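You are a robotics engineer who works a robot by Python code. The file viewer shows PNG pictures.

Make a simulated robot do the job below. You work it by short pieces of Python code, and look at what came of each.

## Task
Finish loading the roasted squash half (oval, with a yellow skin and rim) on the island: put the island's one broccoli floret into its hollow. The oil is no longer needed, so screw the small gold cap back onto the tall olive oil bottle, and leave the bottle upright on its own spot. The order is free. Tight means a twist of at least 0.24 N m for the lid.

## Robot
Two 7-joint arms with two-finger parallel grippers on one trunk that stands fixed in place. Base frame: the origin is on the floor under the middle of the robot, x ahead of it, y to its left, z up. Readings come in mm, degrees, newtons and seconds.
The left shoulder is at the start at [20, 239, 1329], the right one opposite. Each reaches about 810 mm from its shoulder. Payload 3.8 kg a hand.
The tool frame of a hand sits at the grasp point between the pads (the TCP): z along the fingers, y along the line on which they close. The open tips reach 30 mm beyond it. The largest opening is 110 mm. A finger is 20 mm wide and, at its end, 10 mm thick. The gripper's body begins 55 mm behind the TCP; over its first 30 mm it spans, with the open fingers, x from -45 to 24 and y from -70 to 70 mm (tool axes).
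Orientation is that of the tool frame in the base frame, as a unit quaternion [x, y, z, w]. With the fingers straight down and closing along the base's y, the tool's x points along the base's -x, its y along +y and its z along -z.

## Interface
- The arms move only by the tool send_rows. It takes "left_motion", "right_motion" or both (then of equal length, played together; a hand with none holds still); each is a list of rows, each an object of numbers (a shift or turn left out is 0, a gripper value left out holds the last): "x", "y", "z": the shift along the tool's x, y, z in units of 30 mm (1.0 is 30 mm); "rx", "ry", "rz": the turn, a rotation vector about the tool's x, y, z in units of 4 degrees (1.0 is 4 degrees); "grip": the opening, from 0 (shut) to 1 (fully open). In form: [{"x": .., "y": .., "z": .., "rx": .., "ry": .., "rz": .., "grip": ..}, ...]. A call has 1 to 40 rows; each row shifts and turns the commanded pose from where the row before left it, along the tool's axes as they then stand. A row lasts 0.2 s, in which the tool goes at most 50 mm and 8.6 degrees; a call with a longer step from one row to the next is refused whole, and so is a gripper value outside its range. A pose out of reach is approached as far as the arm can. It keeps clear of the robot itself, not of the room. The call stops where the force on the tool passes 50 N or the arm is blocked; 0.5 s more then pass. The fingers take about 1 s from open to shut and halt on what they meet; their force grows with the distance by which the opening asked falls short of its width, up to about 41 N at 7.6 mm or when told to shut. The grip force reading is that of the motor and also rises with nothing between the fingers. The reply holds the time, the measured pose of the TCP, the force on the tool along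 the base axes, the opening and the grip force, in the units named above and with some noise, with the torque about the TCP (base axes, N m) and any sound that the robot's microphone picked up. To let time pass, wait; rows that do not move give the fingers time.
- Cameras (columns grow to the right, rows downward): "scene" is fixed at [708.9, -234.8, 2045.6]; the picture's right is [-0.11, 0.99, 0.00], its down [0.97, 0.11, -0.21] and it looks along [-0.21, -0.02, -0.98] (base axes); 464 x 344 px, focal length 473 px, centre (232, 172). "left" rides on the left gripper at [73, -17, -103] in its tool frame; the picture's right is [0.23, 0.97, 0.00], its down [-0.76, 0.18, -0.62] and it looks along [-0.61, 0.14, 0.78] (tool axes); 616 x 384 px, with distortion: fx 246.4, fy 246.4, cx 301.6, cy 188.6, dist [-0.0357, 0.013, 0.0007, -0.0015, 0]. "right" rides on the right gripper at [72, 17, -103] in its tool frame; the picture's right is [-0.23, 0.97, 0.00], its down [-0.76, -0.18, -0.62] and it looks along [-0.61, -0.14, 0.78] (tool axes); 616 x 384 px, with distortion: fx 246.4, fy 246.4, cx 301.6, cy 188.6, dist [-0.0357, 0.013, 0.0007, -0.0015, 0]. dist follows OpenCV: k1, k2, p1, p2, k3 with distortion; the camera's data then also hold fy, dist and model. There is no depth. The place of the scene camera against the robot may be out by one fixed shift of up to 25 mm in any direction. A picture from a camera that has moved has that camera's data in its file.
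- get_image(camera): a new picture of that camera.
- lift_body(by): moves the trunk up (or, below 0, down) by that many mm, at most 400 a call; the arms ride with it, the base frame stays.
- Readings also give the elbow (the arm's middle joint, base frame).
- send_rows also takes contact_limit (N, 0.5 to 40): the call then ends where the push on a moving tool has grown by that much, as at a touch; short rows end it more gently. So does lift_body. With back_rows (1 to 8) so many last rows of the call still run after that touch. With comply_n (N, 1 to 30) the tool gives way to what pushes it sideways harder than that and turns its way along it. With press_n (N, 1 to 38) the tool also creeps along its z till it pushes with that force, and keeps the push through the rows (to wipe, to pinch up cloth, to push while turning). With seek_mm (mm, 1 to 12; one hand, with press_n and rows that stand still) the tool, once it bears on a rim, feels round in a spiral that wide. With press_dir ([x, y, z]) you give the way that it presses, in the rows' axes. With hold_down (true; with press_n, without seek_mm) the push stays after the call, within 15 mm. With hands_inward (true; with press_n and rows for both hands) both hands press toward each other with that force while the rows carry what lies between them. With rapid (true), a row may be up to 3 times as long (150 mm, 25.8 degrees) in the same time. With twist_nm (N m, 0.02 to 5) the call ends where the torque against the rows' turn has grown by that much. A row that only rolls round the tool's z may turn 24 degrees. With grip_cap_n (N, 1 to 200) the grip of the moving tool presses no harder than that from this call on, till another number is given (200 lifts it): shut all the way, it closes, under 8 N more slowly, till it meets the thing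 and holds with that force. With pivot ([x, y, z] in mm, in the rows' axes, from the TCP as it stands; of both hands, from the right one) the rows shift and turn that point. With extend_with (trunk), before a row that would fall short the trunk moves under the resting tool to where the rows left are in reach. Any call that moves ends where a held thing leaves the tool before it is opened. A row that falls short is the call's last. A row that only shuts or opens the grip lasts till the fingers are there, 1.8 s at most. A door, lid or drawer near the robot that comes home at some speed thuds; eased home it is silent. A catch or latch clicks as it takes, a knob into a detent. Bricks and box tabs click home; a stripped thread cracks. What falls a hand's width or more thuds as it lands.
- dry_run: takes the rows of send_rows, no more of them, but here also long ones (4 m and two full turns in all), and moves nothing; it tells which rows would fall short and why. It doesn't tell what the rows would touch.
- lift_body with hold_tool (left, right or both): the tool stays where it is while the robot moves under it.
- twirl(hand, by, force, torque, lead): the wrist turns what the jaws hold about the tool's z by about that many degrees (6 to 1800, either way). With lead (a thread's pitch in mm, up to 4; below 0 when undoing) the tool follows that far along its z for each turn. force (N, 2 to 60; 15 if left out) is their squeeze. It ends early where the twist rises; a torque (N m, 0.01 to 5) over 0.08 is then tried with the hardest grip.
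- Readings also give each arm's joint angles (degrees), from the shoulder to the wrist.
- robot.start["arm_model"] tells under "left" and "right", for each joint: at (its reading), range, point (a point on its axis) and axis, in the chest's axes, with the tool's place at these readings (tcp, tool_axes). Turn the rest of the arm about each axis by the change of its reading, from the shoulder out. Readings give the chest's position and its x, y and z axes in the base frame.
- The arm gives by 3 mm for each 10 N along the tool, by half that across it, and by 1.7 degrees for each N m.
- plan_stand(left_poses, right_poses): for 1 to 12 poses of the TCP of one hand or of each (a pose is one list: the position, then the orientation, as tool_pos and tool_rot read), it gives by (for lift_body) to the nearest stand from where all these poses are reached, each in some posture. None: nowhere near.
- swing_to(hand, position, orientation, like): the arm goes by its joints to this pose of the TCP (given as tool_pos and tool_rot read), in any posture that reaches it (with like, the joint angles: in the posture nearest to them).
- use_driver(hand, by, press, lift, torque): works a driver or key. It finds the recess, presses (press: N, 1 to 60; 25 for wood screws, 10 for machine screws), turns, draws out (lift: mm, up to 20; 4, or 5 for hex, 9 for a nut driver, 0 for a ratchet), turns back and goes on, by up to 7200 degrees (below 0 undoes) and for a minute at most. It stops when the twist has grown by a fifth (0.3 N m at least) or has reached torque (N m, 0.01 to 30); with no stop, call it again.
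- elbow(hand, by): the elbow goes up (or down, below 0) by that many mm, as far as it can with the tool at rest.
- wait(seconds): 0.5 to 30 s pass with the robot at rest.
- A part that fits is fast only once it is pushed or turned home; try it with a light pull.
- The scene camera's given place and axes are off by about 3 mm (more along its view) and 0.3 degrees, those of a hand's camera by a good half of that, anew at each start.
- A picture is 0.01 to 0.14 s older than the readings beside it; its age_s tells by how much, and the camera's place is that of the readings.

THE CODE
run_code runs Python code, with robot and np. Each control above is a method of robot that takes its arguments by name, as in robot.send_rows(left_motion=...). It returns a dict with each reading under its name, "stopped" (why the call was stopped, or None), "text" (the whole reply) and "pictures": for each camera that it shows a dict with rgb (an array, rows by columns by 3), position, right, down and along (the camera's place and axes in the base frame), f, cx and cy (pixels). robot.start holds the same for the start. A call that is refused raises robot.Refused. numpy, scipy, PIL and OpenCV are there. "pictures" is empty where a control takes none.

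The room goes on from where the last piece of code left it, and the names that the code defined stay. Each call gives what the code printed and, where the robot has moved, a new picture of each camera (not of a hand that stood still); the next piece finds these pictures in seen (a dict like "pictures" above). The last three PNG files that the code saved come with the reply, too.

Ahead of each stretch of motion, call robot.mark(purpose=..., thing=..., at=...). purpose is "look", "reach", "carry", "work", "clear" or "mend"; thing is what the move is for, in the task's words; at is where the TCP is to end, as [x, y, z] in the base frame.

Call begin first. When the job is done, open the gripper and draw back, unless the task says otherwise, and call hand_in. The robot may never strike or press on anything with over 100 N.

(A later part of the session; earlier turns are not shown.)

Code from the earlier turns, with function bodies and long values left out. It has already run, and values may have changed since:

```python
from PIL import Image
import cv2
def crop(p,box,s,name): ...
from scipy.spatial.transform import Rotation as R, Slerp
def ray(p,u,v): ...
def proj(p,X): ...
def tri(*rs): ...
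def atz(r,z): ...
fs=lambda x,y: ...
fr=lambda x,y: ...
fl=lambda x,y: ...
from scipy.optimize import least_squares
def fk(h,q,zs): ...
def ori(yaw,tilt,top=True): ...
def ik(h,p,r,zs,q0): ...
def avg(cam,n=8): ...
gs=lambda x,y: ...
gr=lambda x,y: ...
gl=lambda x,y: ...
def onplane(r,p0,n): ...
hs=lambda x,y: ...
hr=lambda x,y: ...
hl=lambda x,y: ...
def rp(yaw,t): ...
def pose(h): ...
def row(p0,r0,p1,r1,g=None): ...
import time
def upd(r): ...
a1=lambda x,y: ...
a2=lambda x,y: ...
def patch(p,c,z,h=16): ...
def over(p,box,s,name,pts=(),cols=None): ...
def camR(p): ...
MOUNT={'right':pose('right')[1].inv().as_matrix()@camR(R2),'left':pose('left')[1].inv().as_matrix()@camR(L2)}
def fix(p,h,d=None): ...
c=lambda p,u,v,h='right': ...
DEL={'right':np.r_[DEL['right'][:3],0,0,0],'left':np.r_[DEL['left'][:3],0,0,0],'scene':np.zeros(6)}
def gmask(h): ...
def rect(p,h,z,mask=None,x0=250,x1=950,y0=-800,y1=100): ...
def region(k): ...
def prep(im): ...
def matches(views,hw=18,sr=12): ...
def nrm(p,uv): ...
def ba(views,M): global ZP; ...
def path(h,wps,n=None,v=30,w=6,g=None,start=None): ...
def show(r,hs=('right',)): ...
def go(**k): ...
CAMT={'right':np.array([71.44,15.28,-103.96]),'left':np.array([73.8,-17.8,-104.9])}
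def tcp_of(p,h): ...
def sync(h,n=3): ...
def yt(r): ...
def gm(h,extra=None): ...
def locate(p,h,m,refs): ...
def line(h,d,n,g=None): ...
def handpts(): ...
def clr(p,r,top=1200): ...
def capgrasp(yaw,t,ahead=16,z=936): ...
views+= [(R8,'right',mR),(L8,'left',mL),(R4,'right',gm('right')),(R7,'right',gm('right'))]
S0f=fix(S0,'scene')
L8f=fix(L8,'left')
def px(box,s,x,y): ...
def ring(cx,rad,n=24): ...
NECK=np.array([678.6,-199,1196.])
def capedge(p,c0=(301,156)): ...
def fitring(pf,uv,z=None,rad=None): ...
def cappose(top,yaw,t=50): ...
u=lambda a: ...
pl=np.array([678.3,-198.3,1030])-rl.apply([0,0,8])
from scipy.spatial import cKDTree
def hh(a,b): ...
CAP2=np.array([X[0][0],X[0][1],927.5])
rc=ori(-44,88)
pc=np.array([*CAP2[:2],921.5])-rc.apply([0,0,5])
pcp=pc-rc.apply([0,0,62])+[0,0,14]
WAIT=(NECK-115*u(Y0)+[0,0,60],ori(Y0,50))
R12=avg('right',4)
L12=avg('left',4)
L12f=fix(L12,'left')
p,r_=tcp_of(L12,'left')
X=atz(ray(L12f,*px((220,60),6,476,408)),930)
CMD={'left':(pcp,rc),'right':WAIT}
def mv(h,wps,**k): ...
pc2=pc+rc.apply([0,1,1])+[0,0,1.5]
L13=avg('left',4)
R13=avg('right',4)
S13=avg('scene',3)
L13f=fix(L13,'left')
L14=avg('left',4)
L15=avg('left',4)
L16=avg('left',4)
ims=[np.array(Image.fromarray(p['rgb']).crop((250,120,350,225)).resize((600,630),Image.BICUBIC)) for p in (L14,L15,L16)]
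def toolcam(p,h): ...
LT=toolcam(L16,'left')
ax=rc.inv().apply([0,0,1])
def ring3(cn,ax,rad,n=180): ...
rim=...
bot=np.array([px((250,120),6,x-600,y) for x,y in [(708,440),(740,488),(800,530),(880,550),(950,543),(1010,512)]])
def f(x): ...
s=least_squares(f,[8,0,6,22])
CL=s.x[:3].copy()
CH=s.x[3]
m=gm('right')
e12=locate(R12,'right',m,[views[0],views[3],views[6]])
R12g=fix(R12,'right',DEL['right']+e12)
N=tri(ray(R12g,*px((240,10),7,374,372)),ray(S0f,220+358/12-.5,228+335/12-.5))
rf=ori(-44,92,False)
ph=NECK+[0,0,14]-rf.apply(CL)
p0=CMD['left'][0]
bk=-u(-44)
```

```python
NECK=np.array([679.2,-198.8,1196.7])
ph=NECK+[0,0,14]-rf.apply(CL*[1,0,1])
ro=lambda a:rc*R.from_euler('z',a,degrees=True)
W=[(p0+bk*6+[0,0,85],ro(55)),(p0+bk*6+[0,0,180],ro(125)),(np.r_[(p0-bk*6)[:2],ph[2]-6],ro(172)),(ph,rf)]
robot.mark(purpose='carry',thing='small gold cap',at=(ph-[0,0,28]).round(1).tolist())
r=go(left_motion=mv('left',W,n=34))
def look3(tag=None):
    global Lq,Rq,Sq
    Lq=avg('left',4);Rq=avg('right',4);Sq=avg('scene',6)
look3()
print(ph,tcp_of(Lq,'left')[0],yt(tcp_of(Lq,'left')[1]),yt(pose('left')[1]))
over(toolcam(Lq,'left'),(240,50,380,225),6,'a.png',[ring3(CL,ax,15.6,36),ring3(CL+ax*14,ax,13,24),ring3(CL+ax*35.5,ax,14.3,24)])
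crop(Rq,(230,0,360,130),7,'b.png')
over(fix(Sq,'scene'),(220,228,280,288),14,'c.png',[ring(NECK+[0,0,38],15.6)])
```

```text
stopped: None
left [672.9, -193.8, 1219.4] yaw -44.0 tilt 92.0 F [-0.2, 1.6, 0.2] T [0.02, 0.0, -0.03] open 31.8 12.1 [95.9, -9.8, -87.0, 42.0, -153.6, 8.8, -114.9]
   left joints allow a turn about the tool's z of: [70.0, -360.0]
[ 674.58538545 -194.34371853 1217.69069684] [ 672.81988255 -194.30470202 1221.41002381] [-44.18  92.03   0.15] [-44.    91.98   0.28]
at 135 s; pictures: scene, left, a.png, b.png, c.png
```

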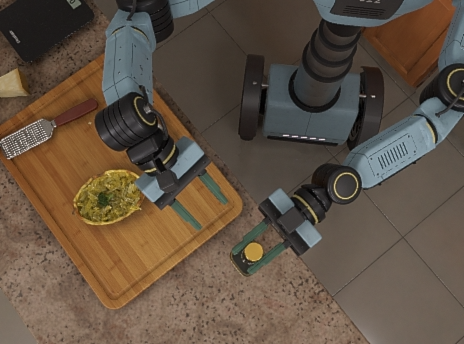

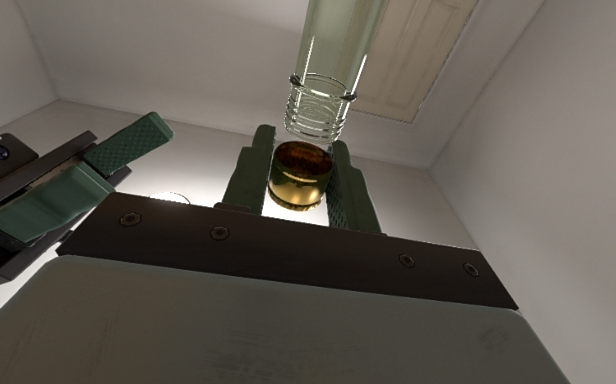

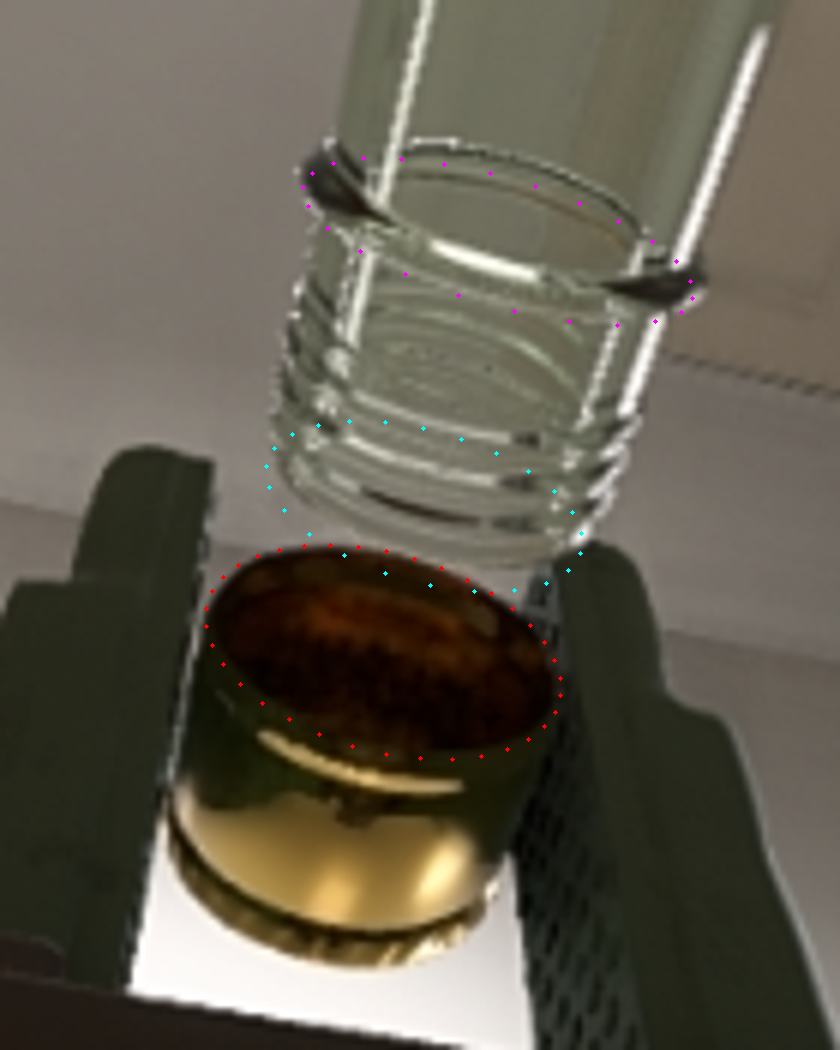

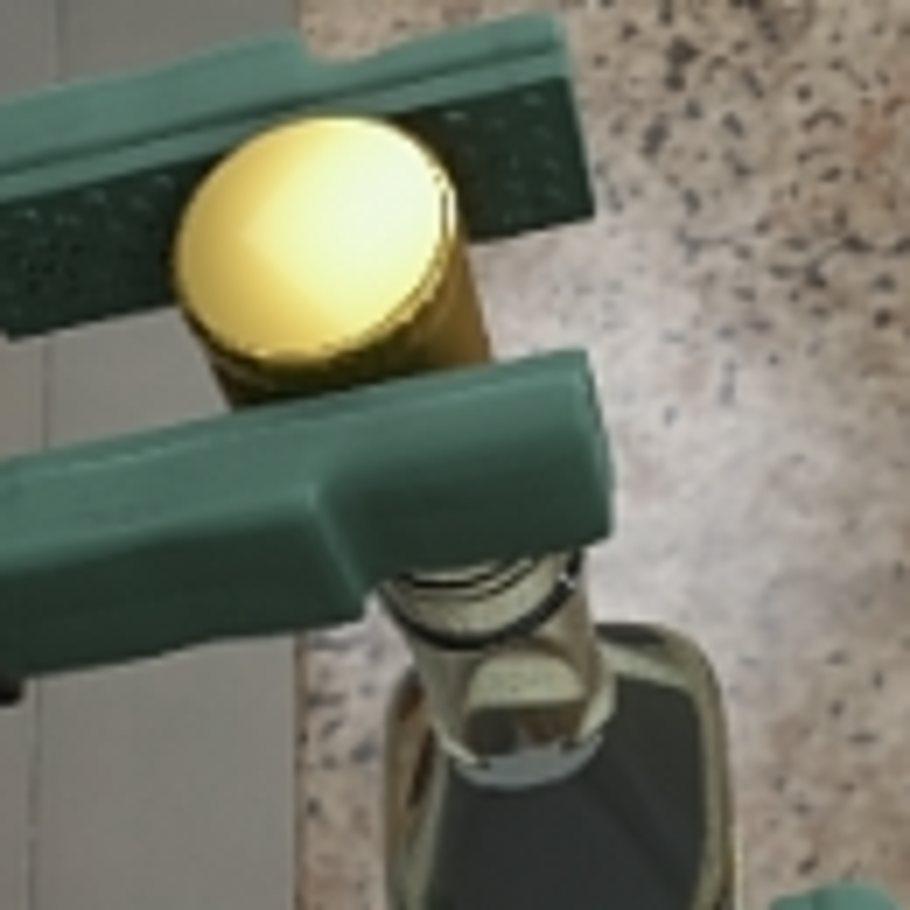

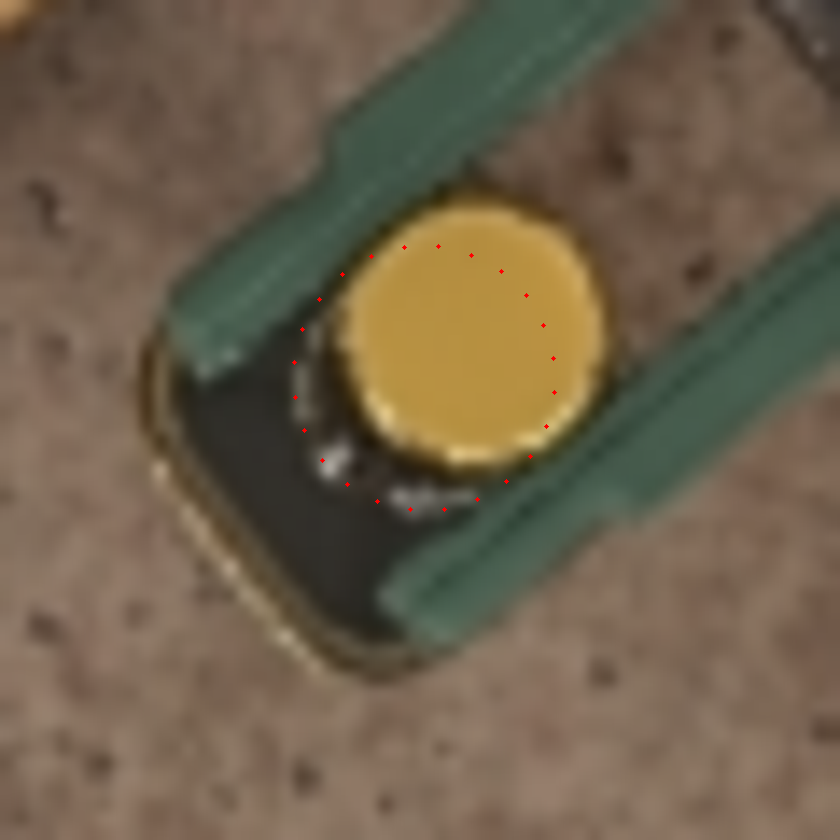

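```python
def goldc(p):
    im=p['rgb'].astype(float)[240:275,232:268];w=np.clip((im[...,0]-im[...,2]-30)/50,0,1)*(im[...,0]>110);w=np.maximum(w,im[...,0]>200)
    n,lab,stt,_=cv2.connectedComponentsWithStats((w>0).astype(np.uint8));w*=lab==1+stt[1:,4].argmax()
    yy,xx=np.mgrid[240:275,232:268];return (w*xx).sum()/w.sum(),(w*yy).sum()/w.sum(),np.sqrt(w.sum()/np.pi)
g=goldc(Sq);print(g)
uv=np.array([px((230,0),7,*q) for q in [(174,262),(190,200),(230,150),(280,122),(335,113),(390,122),(435,155),(458,205),(440,280),(390,335),(300,368),(230,352),(190,315)]])
print(fitring(R12g,uv,rad=15.4))
X=tri(ray(S0f,*g[:2]),ray(R12g,*px((230,0),7,317,243)));print(X,rf.inv().apply(NECK-X[0]))
over(R12g|{'rgb':Rq['rgb']},(230,0,360,130),7,'b.png',[ring(X[0],15.6),ring(NECK-[0,0,21.5],14.5)])
over(S0f,(220,228,280,288),14,'c.png',[ring(NECK,13),ring(NECK-[0,0,21.5],14.5),ring(NECK-[0,0,100],37.5,72)])
d=rf.inv().apply(np.r_[(NECK-X[0])[:2],0])
over(toolcam(Lq,'left'),(240,50,380,225),6,'a.png',[ring3(CL,ax,15.6,36),ring3(CL+d+ax*12,ax,13,24),ring3(CL+d+ax*35,ax,15.3,24)])
```

```text
(np.float64(253.46958230243052), np.float64(251.33925192839473), np.float64(9.353303647308422))
(array([ 674.39, -194.59, 1231.56]), 0.1)
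(array([ 674. , -193.6, 1230.2]), [1.0, 1.0]) [33.73620139 -0.12834344  6.17917823]
at 135 s; pictures: b.png, c.png, a.png
```

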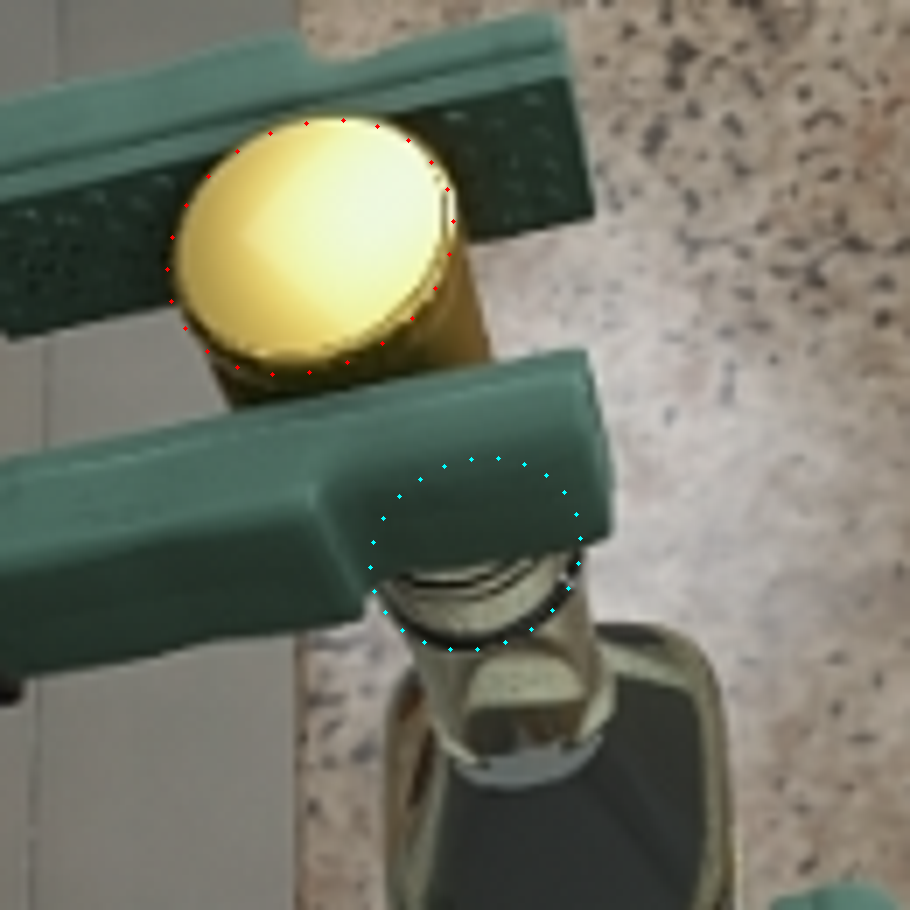

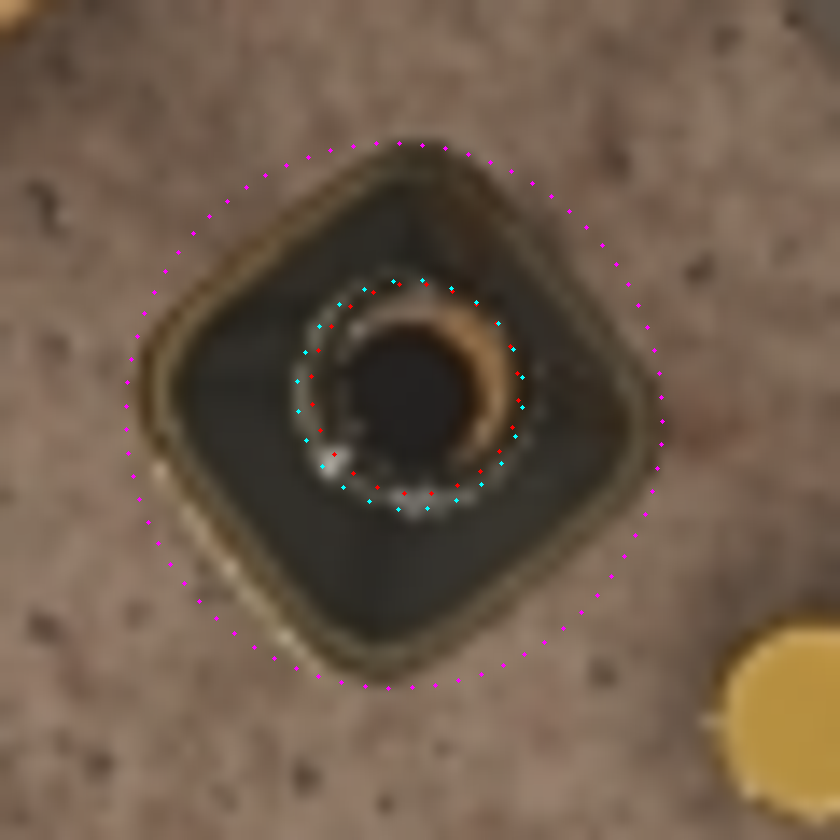

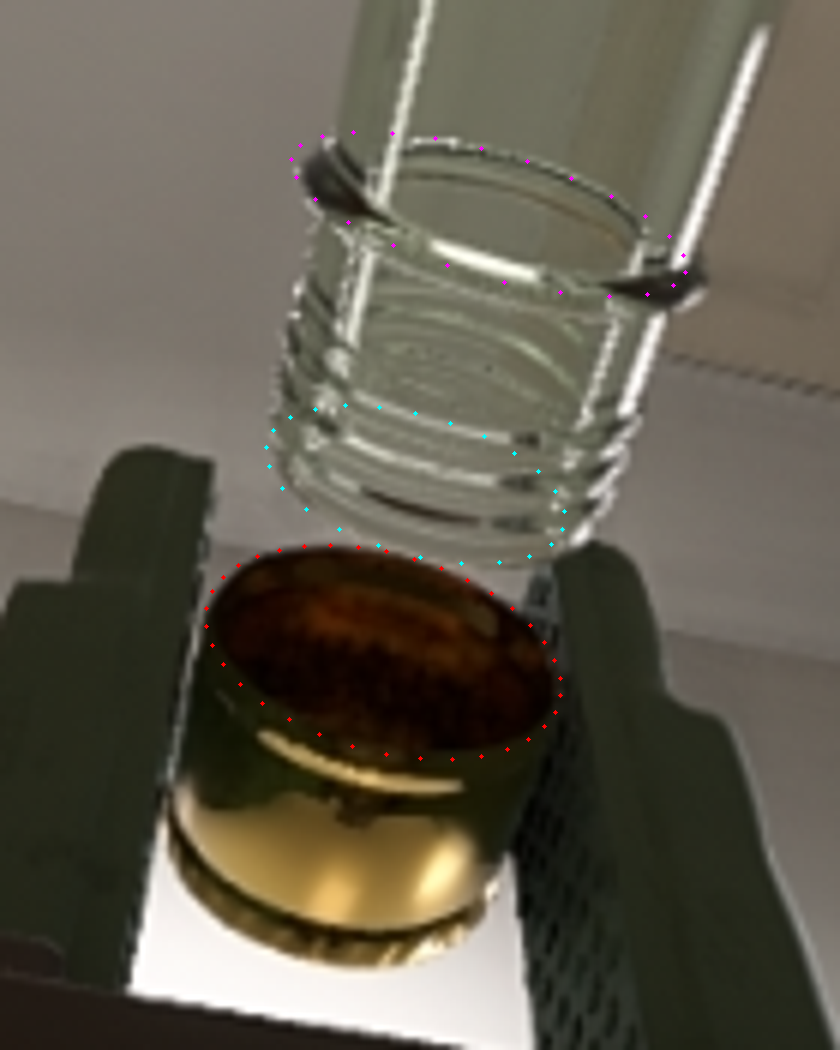

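```python
p1=CMD['left'][0]+6.9*u(-44)+rf.apply([0,0.9,0])+[0,0,-7]
r=go(left_motion=mv('left',[(p1,rf)],n=3))
def chk(gap):
    look3();g=goldc(Sq)
    X=atz(ray(S0f,*g[:2]),NECK[2]+gap+23.5);print('scene cap',X,'neck-cap in tool',rf.inv().apply(np.r_[(NECK-X)[:2],0]).round(1))
    over(toolcam(Lq,'left'),(240,50,380,225),6,'a.png',[ring3(CL,ax,15.6,36),ring3(CL+ax*gap,ax,13,24),ring3(CL+ax*(gap+23),ax,15.3,24)])
    over(R12g|{'rgb':Rq['rgb']},(230,0,360,130),7,'b.png',[ring(NECK+[0,0,gap+23.5],15.4),ring(NECK-[0,0,21.5],14.5)])
chk(4.5)
```

```text
stopped: None
left [678.9, -197.4, 1210.5] yaw -44.0 tilt 91.9 F [0.1, 0.7, -0.1] T [0.01, -0.03, 0.03] open 31.8 12.6 [94.9, -12.7, -86.4, 36.1, -145.4, 5.9, -124.3]
   left joints allow a turn about the tool's z of: [70.0, -360.0]
scene cap [ 680.6 -197.8 1224.7] neck-cap in tool [-0.  -1.7 -0.3]
at 140 s; pictures: scene, left, a.png, b.png
```

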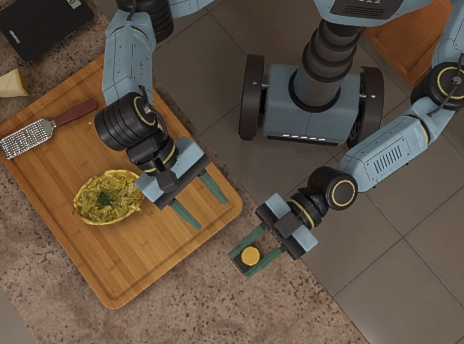

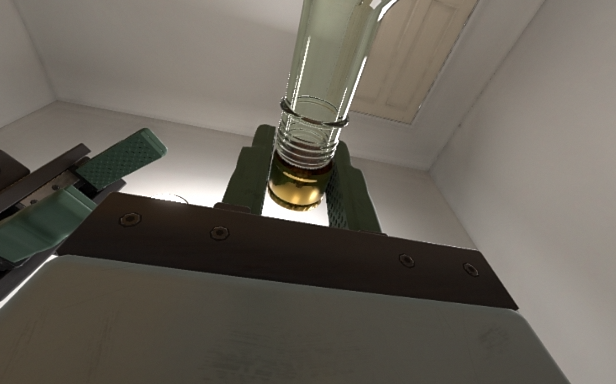

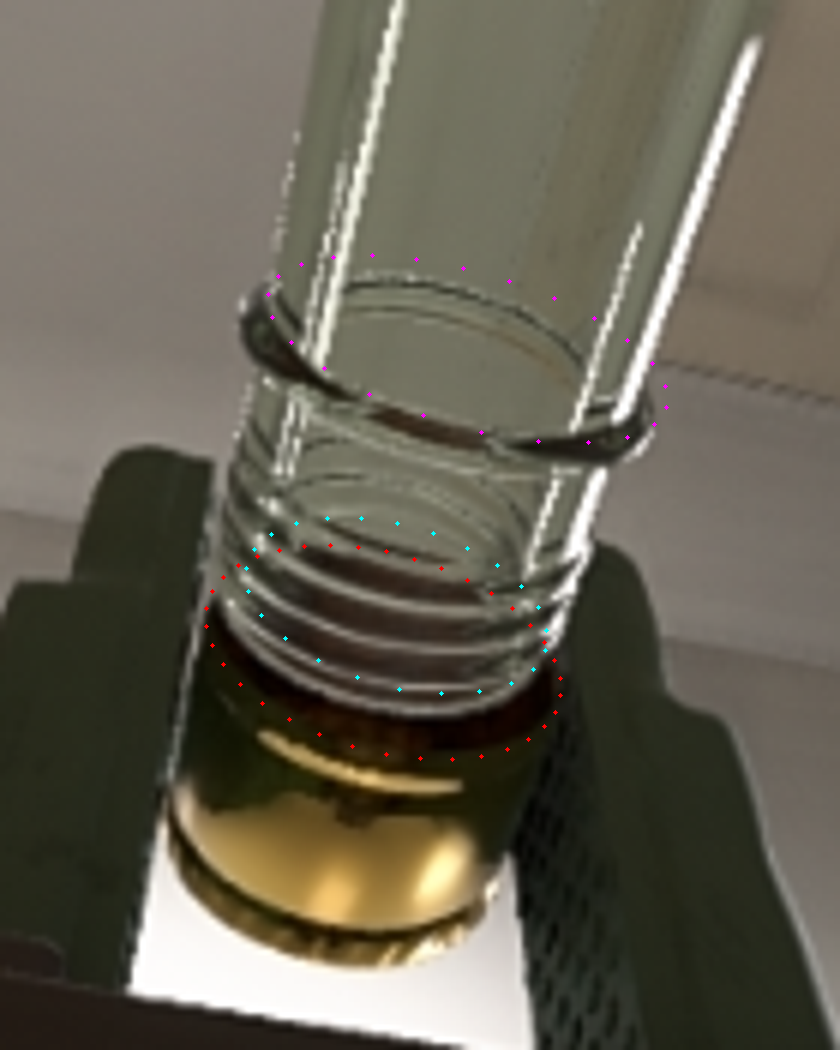

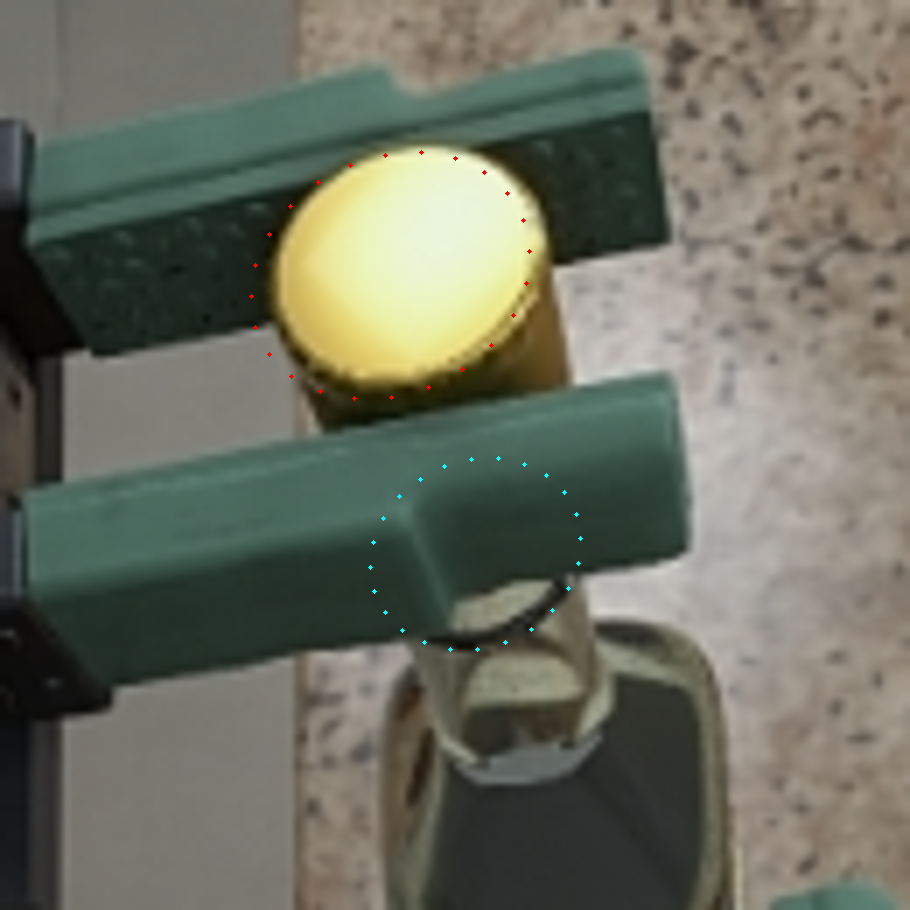

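```python
p1=CMD['left'][0]-0.9*u(-44)+rf.apply([0,-1.0,0])+[0,0,-1]
rows=[row(*CMD['left'],p1,rf)]+[row(p1,rf,p1-[0,0,1.5],rf) for _ in range(16)]
r=go(left_motion=rows,contact_limit=2.0)
gap=3-(1210.5-r['left_tool_pos'][2]);print(gap);chk(gap)
```

```text
stopped: stopped in row 7 (left hand): the force on the tool changed by as much as was asked; the commanded pose now lies on the row's line, as far along as the tool got
left [679.0, -198.3, 1204.0] yaw -44.0 tilt 91.9 F [-0.1, -0.4, 1.3] T [0.0, -0.02, -0.01] open 31.8 12.6 [93.3, -12.6, -84.0, 36.8, -148.1, 6.6, -124.8]
   left joints allow a turn about the tool's z of: [70.0, -360.0]
   stopped in row 7 (left hand): the force on the tool changed by as much as was asked; the commanded pose now lies on the row's line, as far along as the tool got
-3.5
scene cap [ 679.7 -199.1 1216.7] neck-cap in tool [-0.  -0.1 -0.6]
at 145 s; pictures: scene, left, a.png, b.png
```

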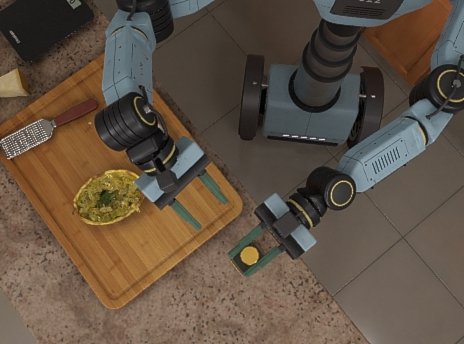

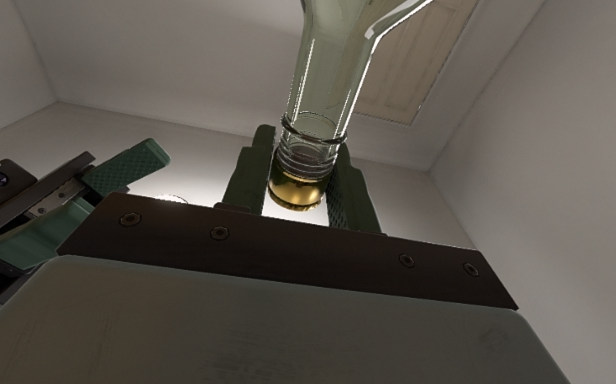

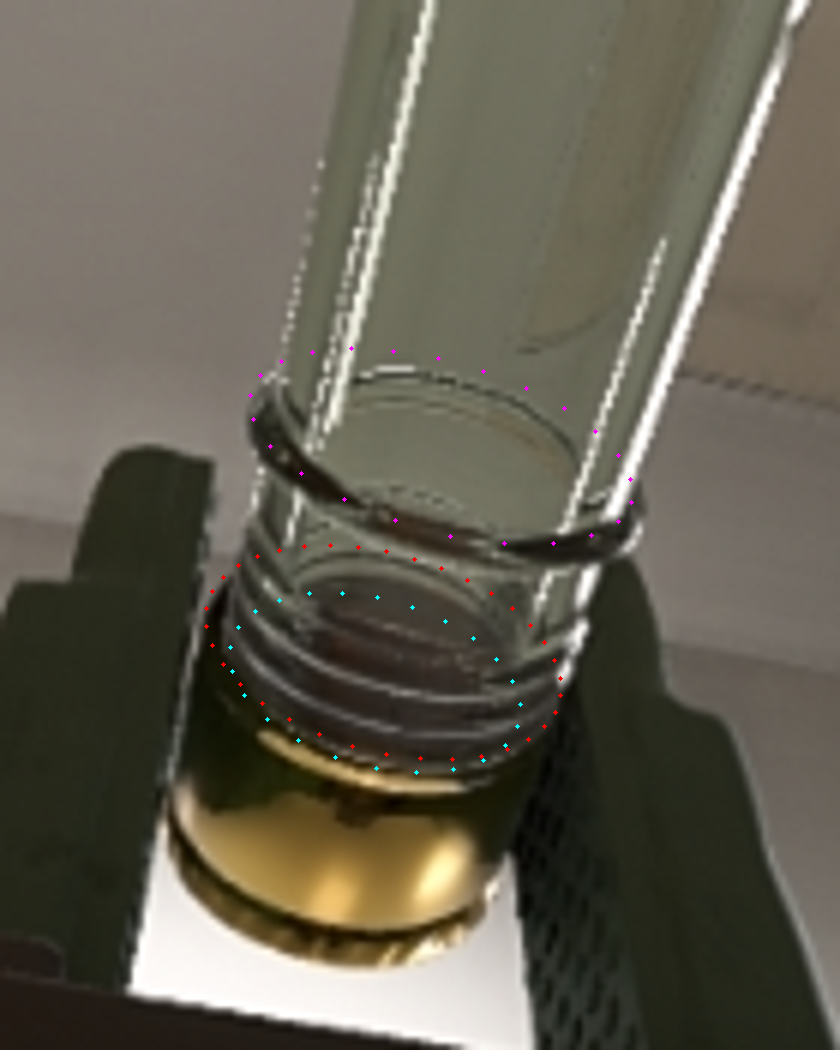

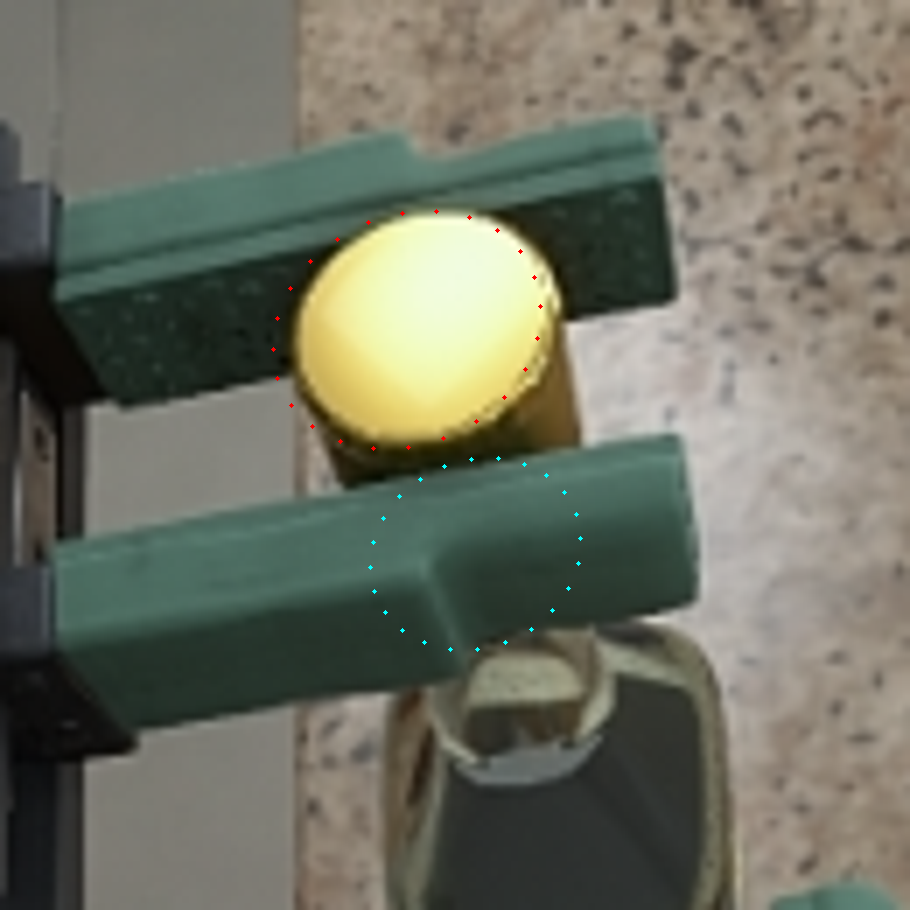

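```python
z0=np.zeros(3)
d=-2.6*u(-44)+rf.apply([0,0.3,0])+[0,0,1.0]
r=go(left_motion=[row(z0,rf,d/2,rf)]*2)
gap=2.5-(1210.5-r['left_tool_pos'][2]);print(gap);chk(gap)
```

```text
stopped: None
left [676.7, -194.7, 1206.9] yaw -44.0 tilt 92.1 F [-0.2, -0.3, -0.5] T [-0.01, 0.01, -0.01] open 31.8 12.2 [92.8, -11.4, -82.5, 39.1, -149.5, 7.9, -124.9]
   left joints allow a turn about the tool's z of: [70.0, -360.0]
-1.099999999999909
scene cap [ 678.  -196.2 1219.1] neck-cap in tool [ 0.1 -1.   2.7]
at 150 s; pictures: scene, left, a.png, b.png
```

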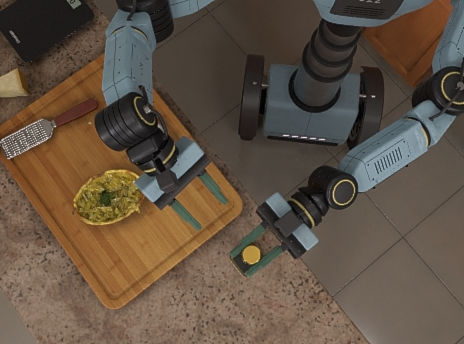

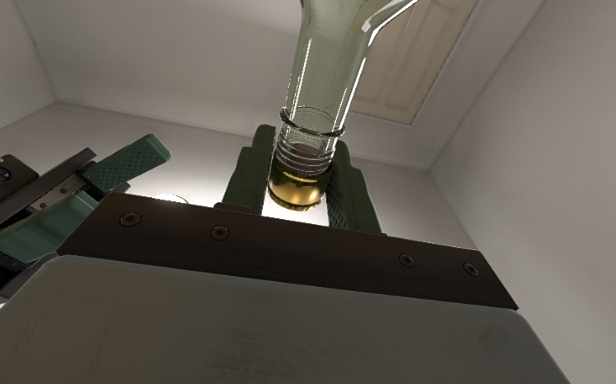

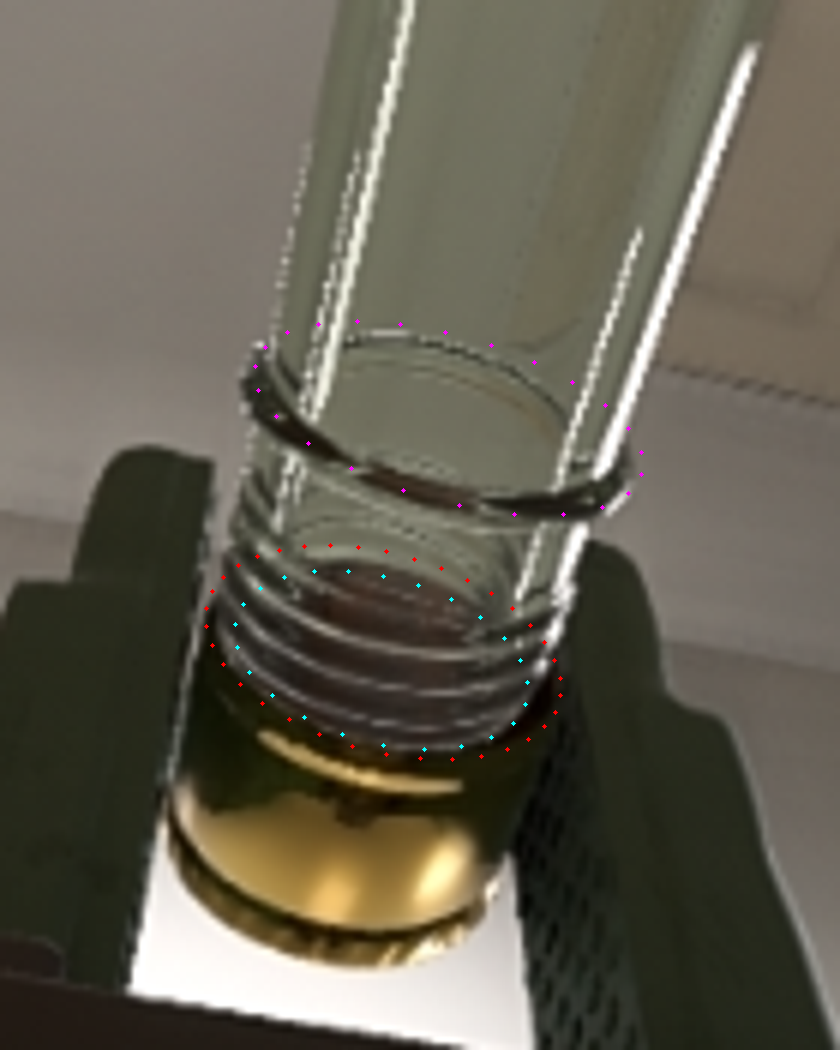

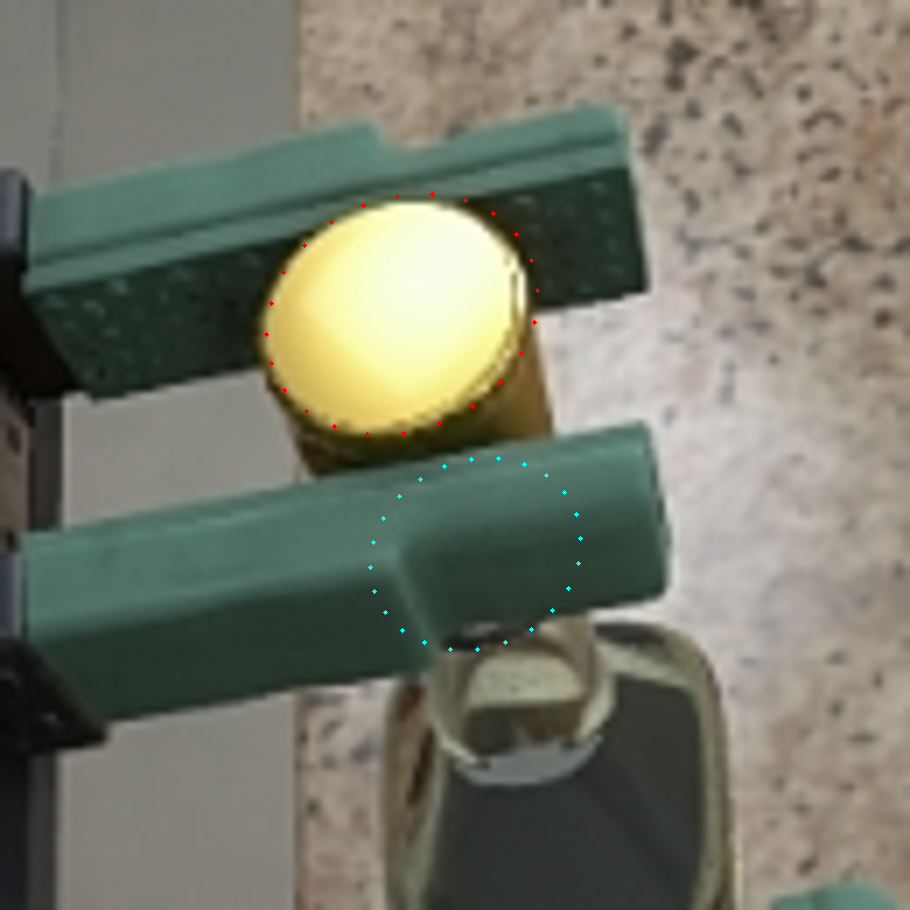

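```python
r=go(left_motion=[row(z0,rf,[0,0,-1.5],rf)]*15,contact_limit=2.5)
gap=2.5-(1210.5-r['left_tool_pos'][2]);print(gap);chk(gap)
```

```text
stopped: stopped in row 4 (left hand): the force on the tool changed by as much as was asked; the commanded pose now lies on the row's line, as far along as the tool got
left [676.8, -195.1, 1204.5] yaw -44.1 tilt 92.0 F [0.6, -0.5, 0.4] T [-0.04, 0.0, 0.01] open 31.8 11.7 [92.5, -11.6, -82.3, 38.9, -149.7, 7.7, -125.0]
   left joints allow a turn about the tool's z of: [70.0, -360.0]
   stopped in row 4 (left hand): the force on the tool changed by as much as was asked; the commanded pose now lies on the row's line, as far along as the tool got
-3.5
scene cap [ 678.1 -196.8 1216.7] neck-cap in tool [ 0.1 -0.7  2.2]
at 155 s; pictures: scene, a.png, b.png
```

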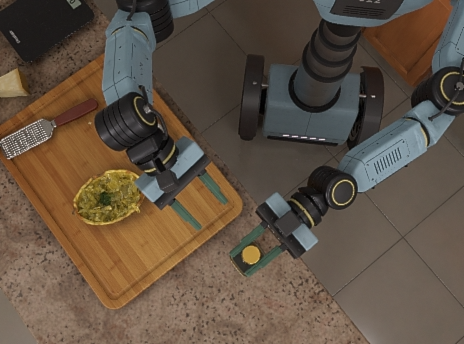

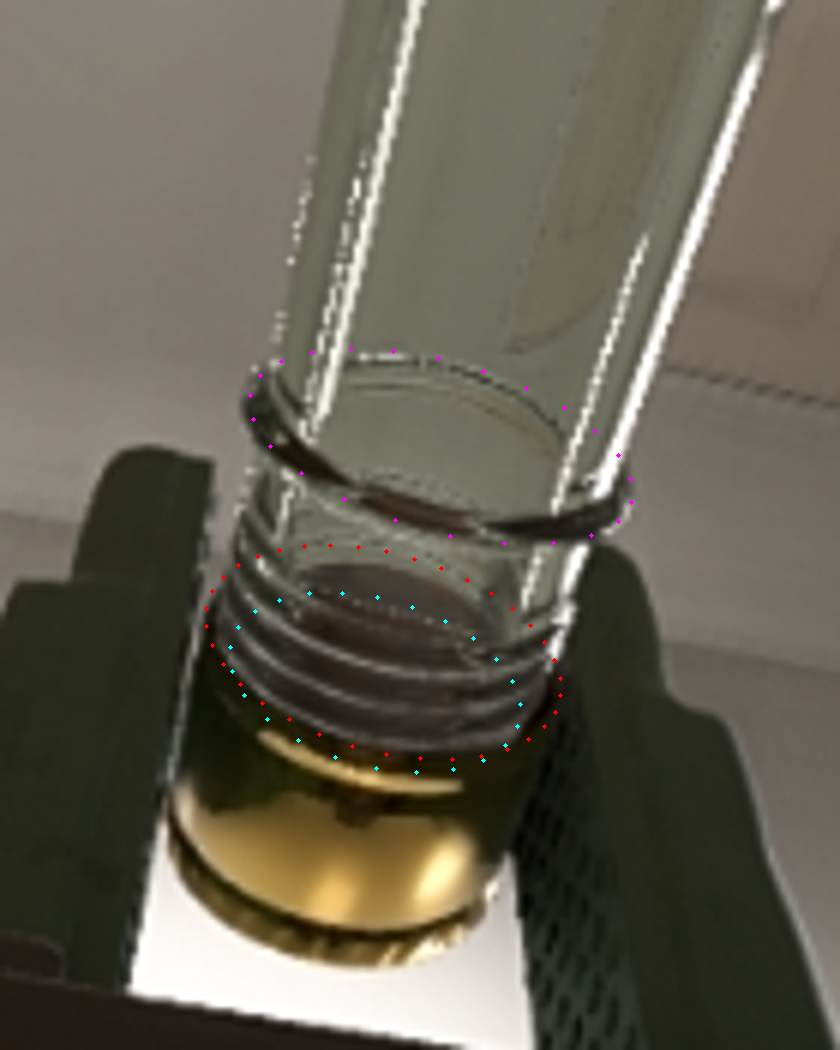

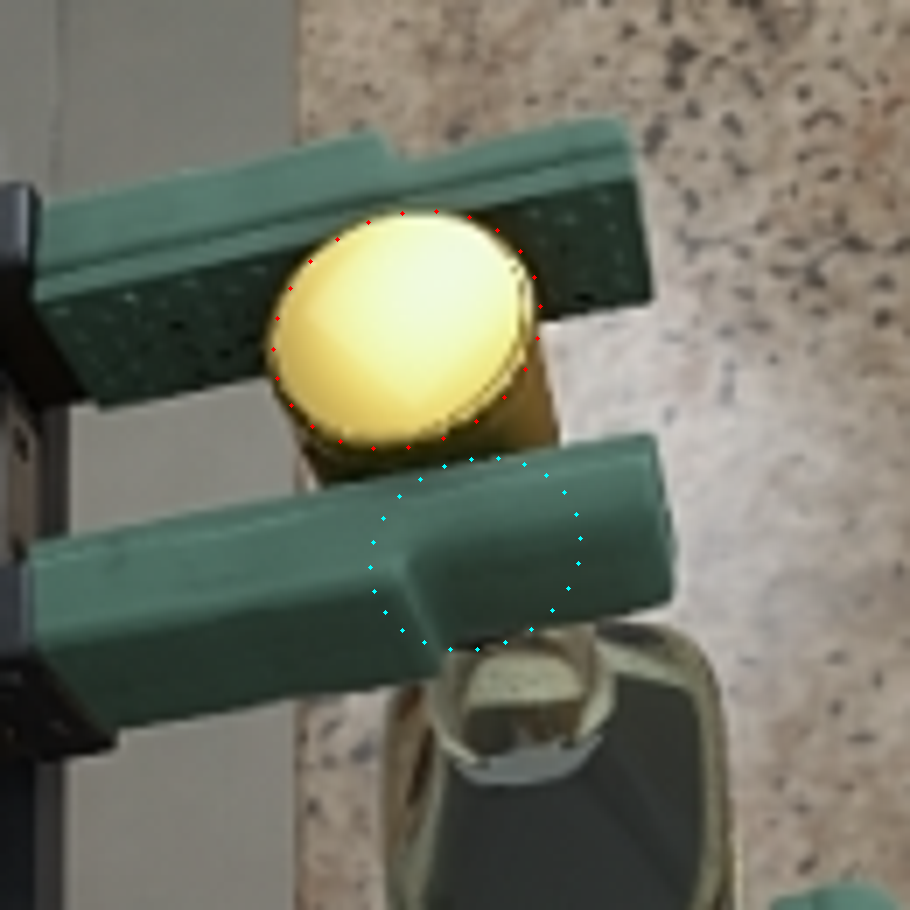

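```python
def side(pf,cn,up,zr=(-45,30),hw=22,s=20,gain=1.):
    v=cn-pf['position'];v=v-up*(v@up);v/=np.linalg.norm(v);e=np.cross(v,up)
    zz,xx=np.mgrid[zr[1]:zr[0]:-1/s,-hw:hw:1/s]
    uv=proj(pf,cn+xx.reshape(-1,1)*e+zz.reshape(-1,1)*up).astype(np.float32).reshape(*xx.shape,2)
    im=cv2.remap(pf['rgb'],uv[...,0],uv[...,1],cv2.INTER_CUBIC);im=(255*(im/255.)**(1/gain)).astype(np.uint8)
    for x in (-16,-13,0,13,16):im[::6,int((x+hw)*s)]=(255,0,0)
    return im,e
up=np.array([0,0,1.])
a,b=[cv2.cvtColor(p['rgb'],cv2.COLOR_RGB2GRAY)[10:110,345:445].astype(np.float32) for p in (R12,Rq)];print(cv2.phaseCorrelate(a,b))
i1,e=side(R12g,NECK,up);i2,_=side(R12g|{'rgb':Rq['rgb']},NECK,up);print(e,rf.inv().apply(e))
Image.fromarray(np.hstack([i1,i2])).save('a.png')
i3,e=side(toolcam(Lq,'left'),CL,-ax,gain=1.8);print(e);i4,_=side(toolcam(L14,'left'),CL,-ax,gain=1.8)
Image.fromarray(np.hstack([i3,i4])).save('b.png')
```

```text
((0.05462272014545988, 0.10230776867908276), 0.9968750913143158)
[ 0.85091938 -0.5252963   0.        ] [0.03409687 0.21323174 0.97640649]
[ 0.00522564 -0.98872633  0.14964268]
at 155 s; pictures: a.png, b.png
```

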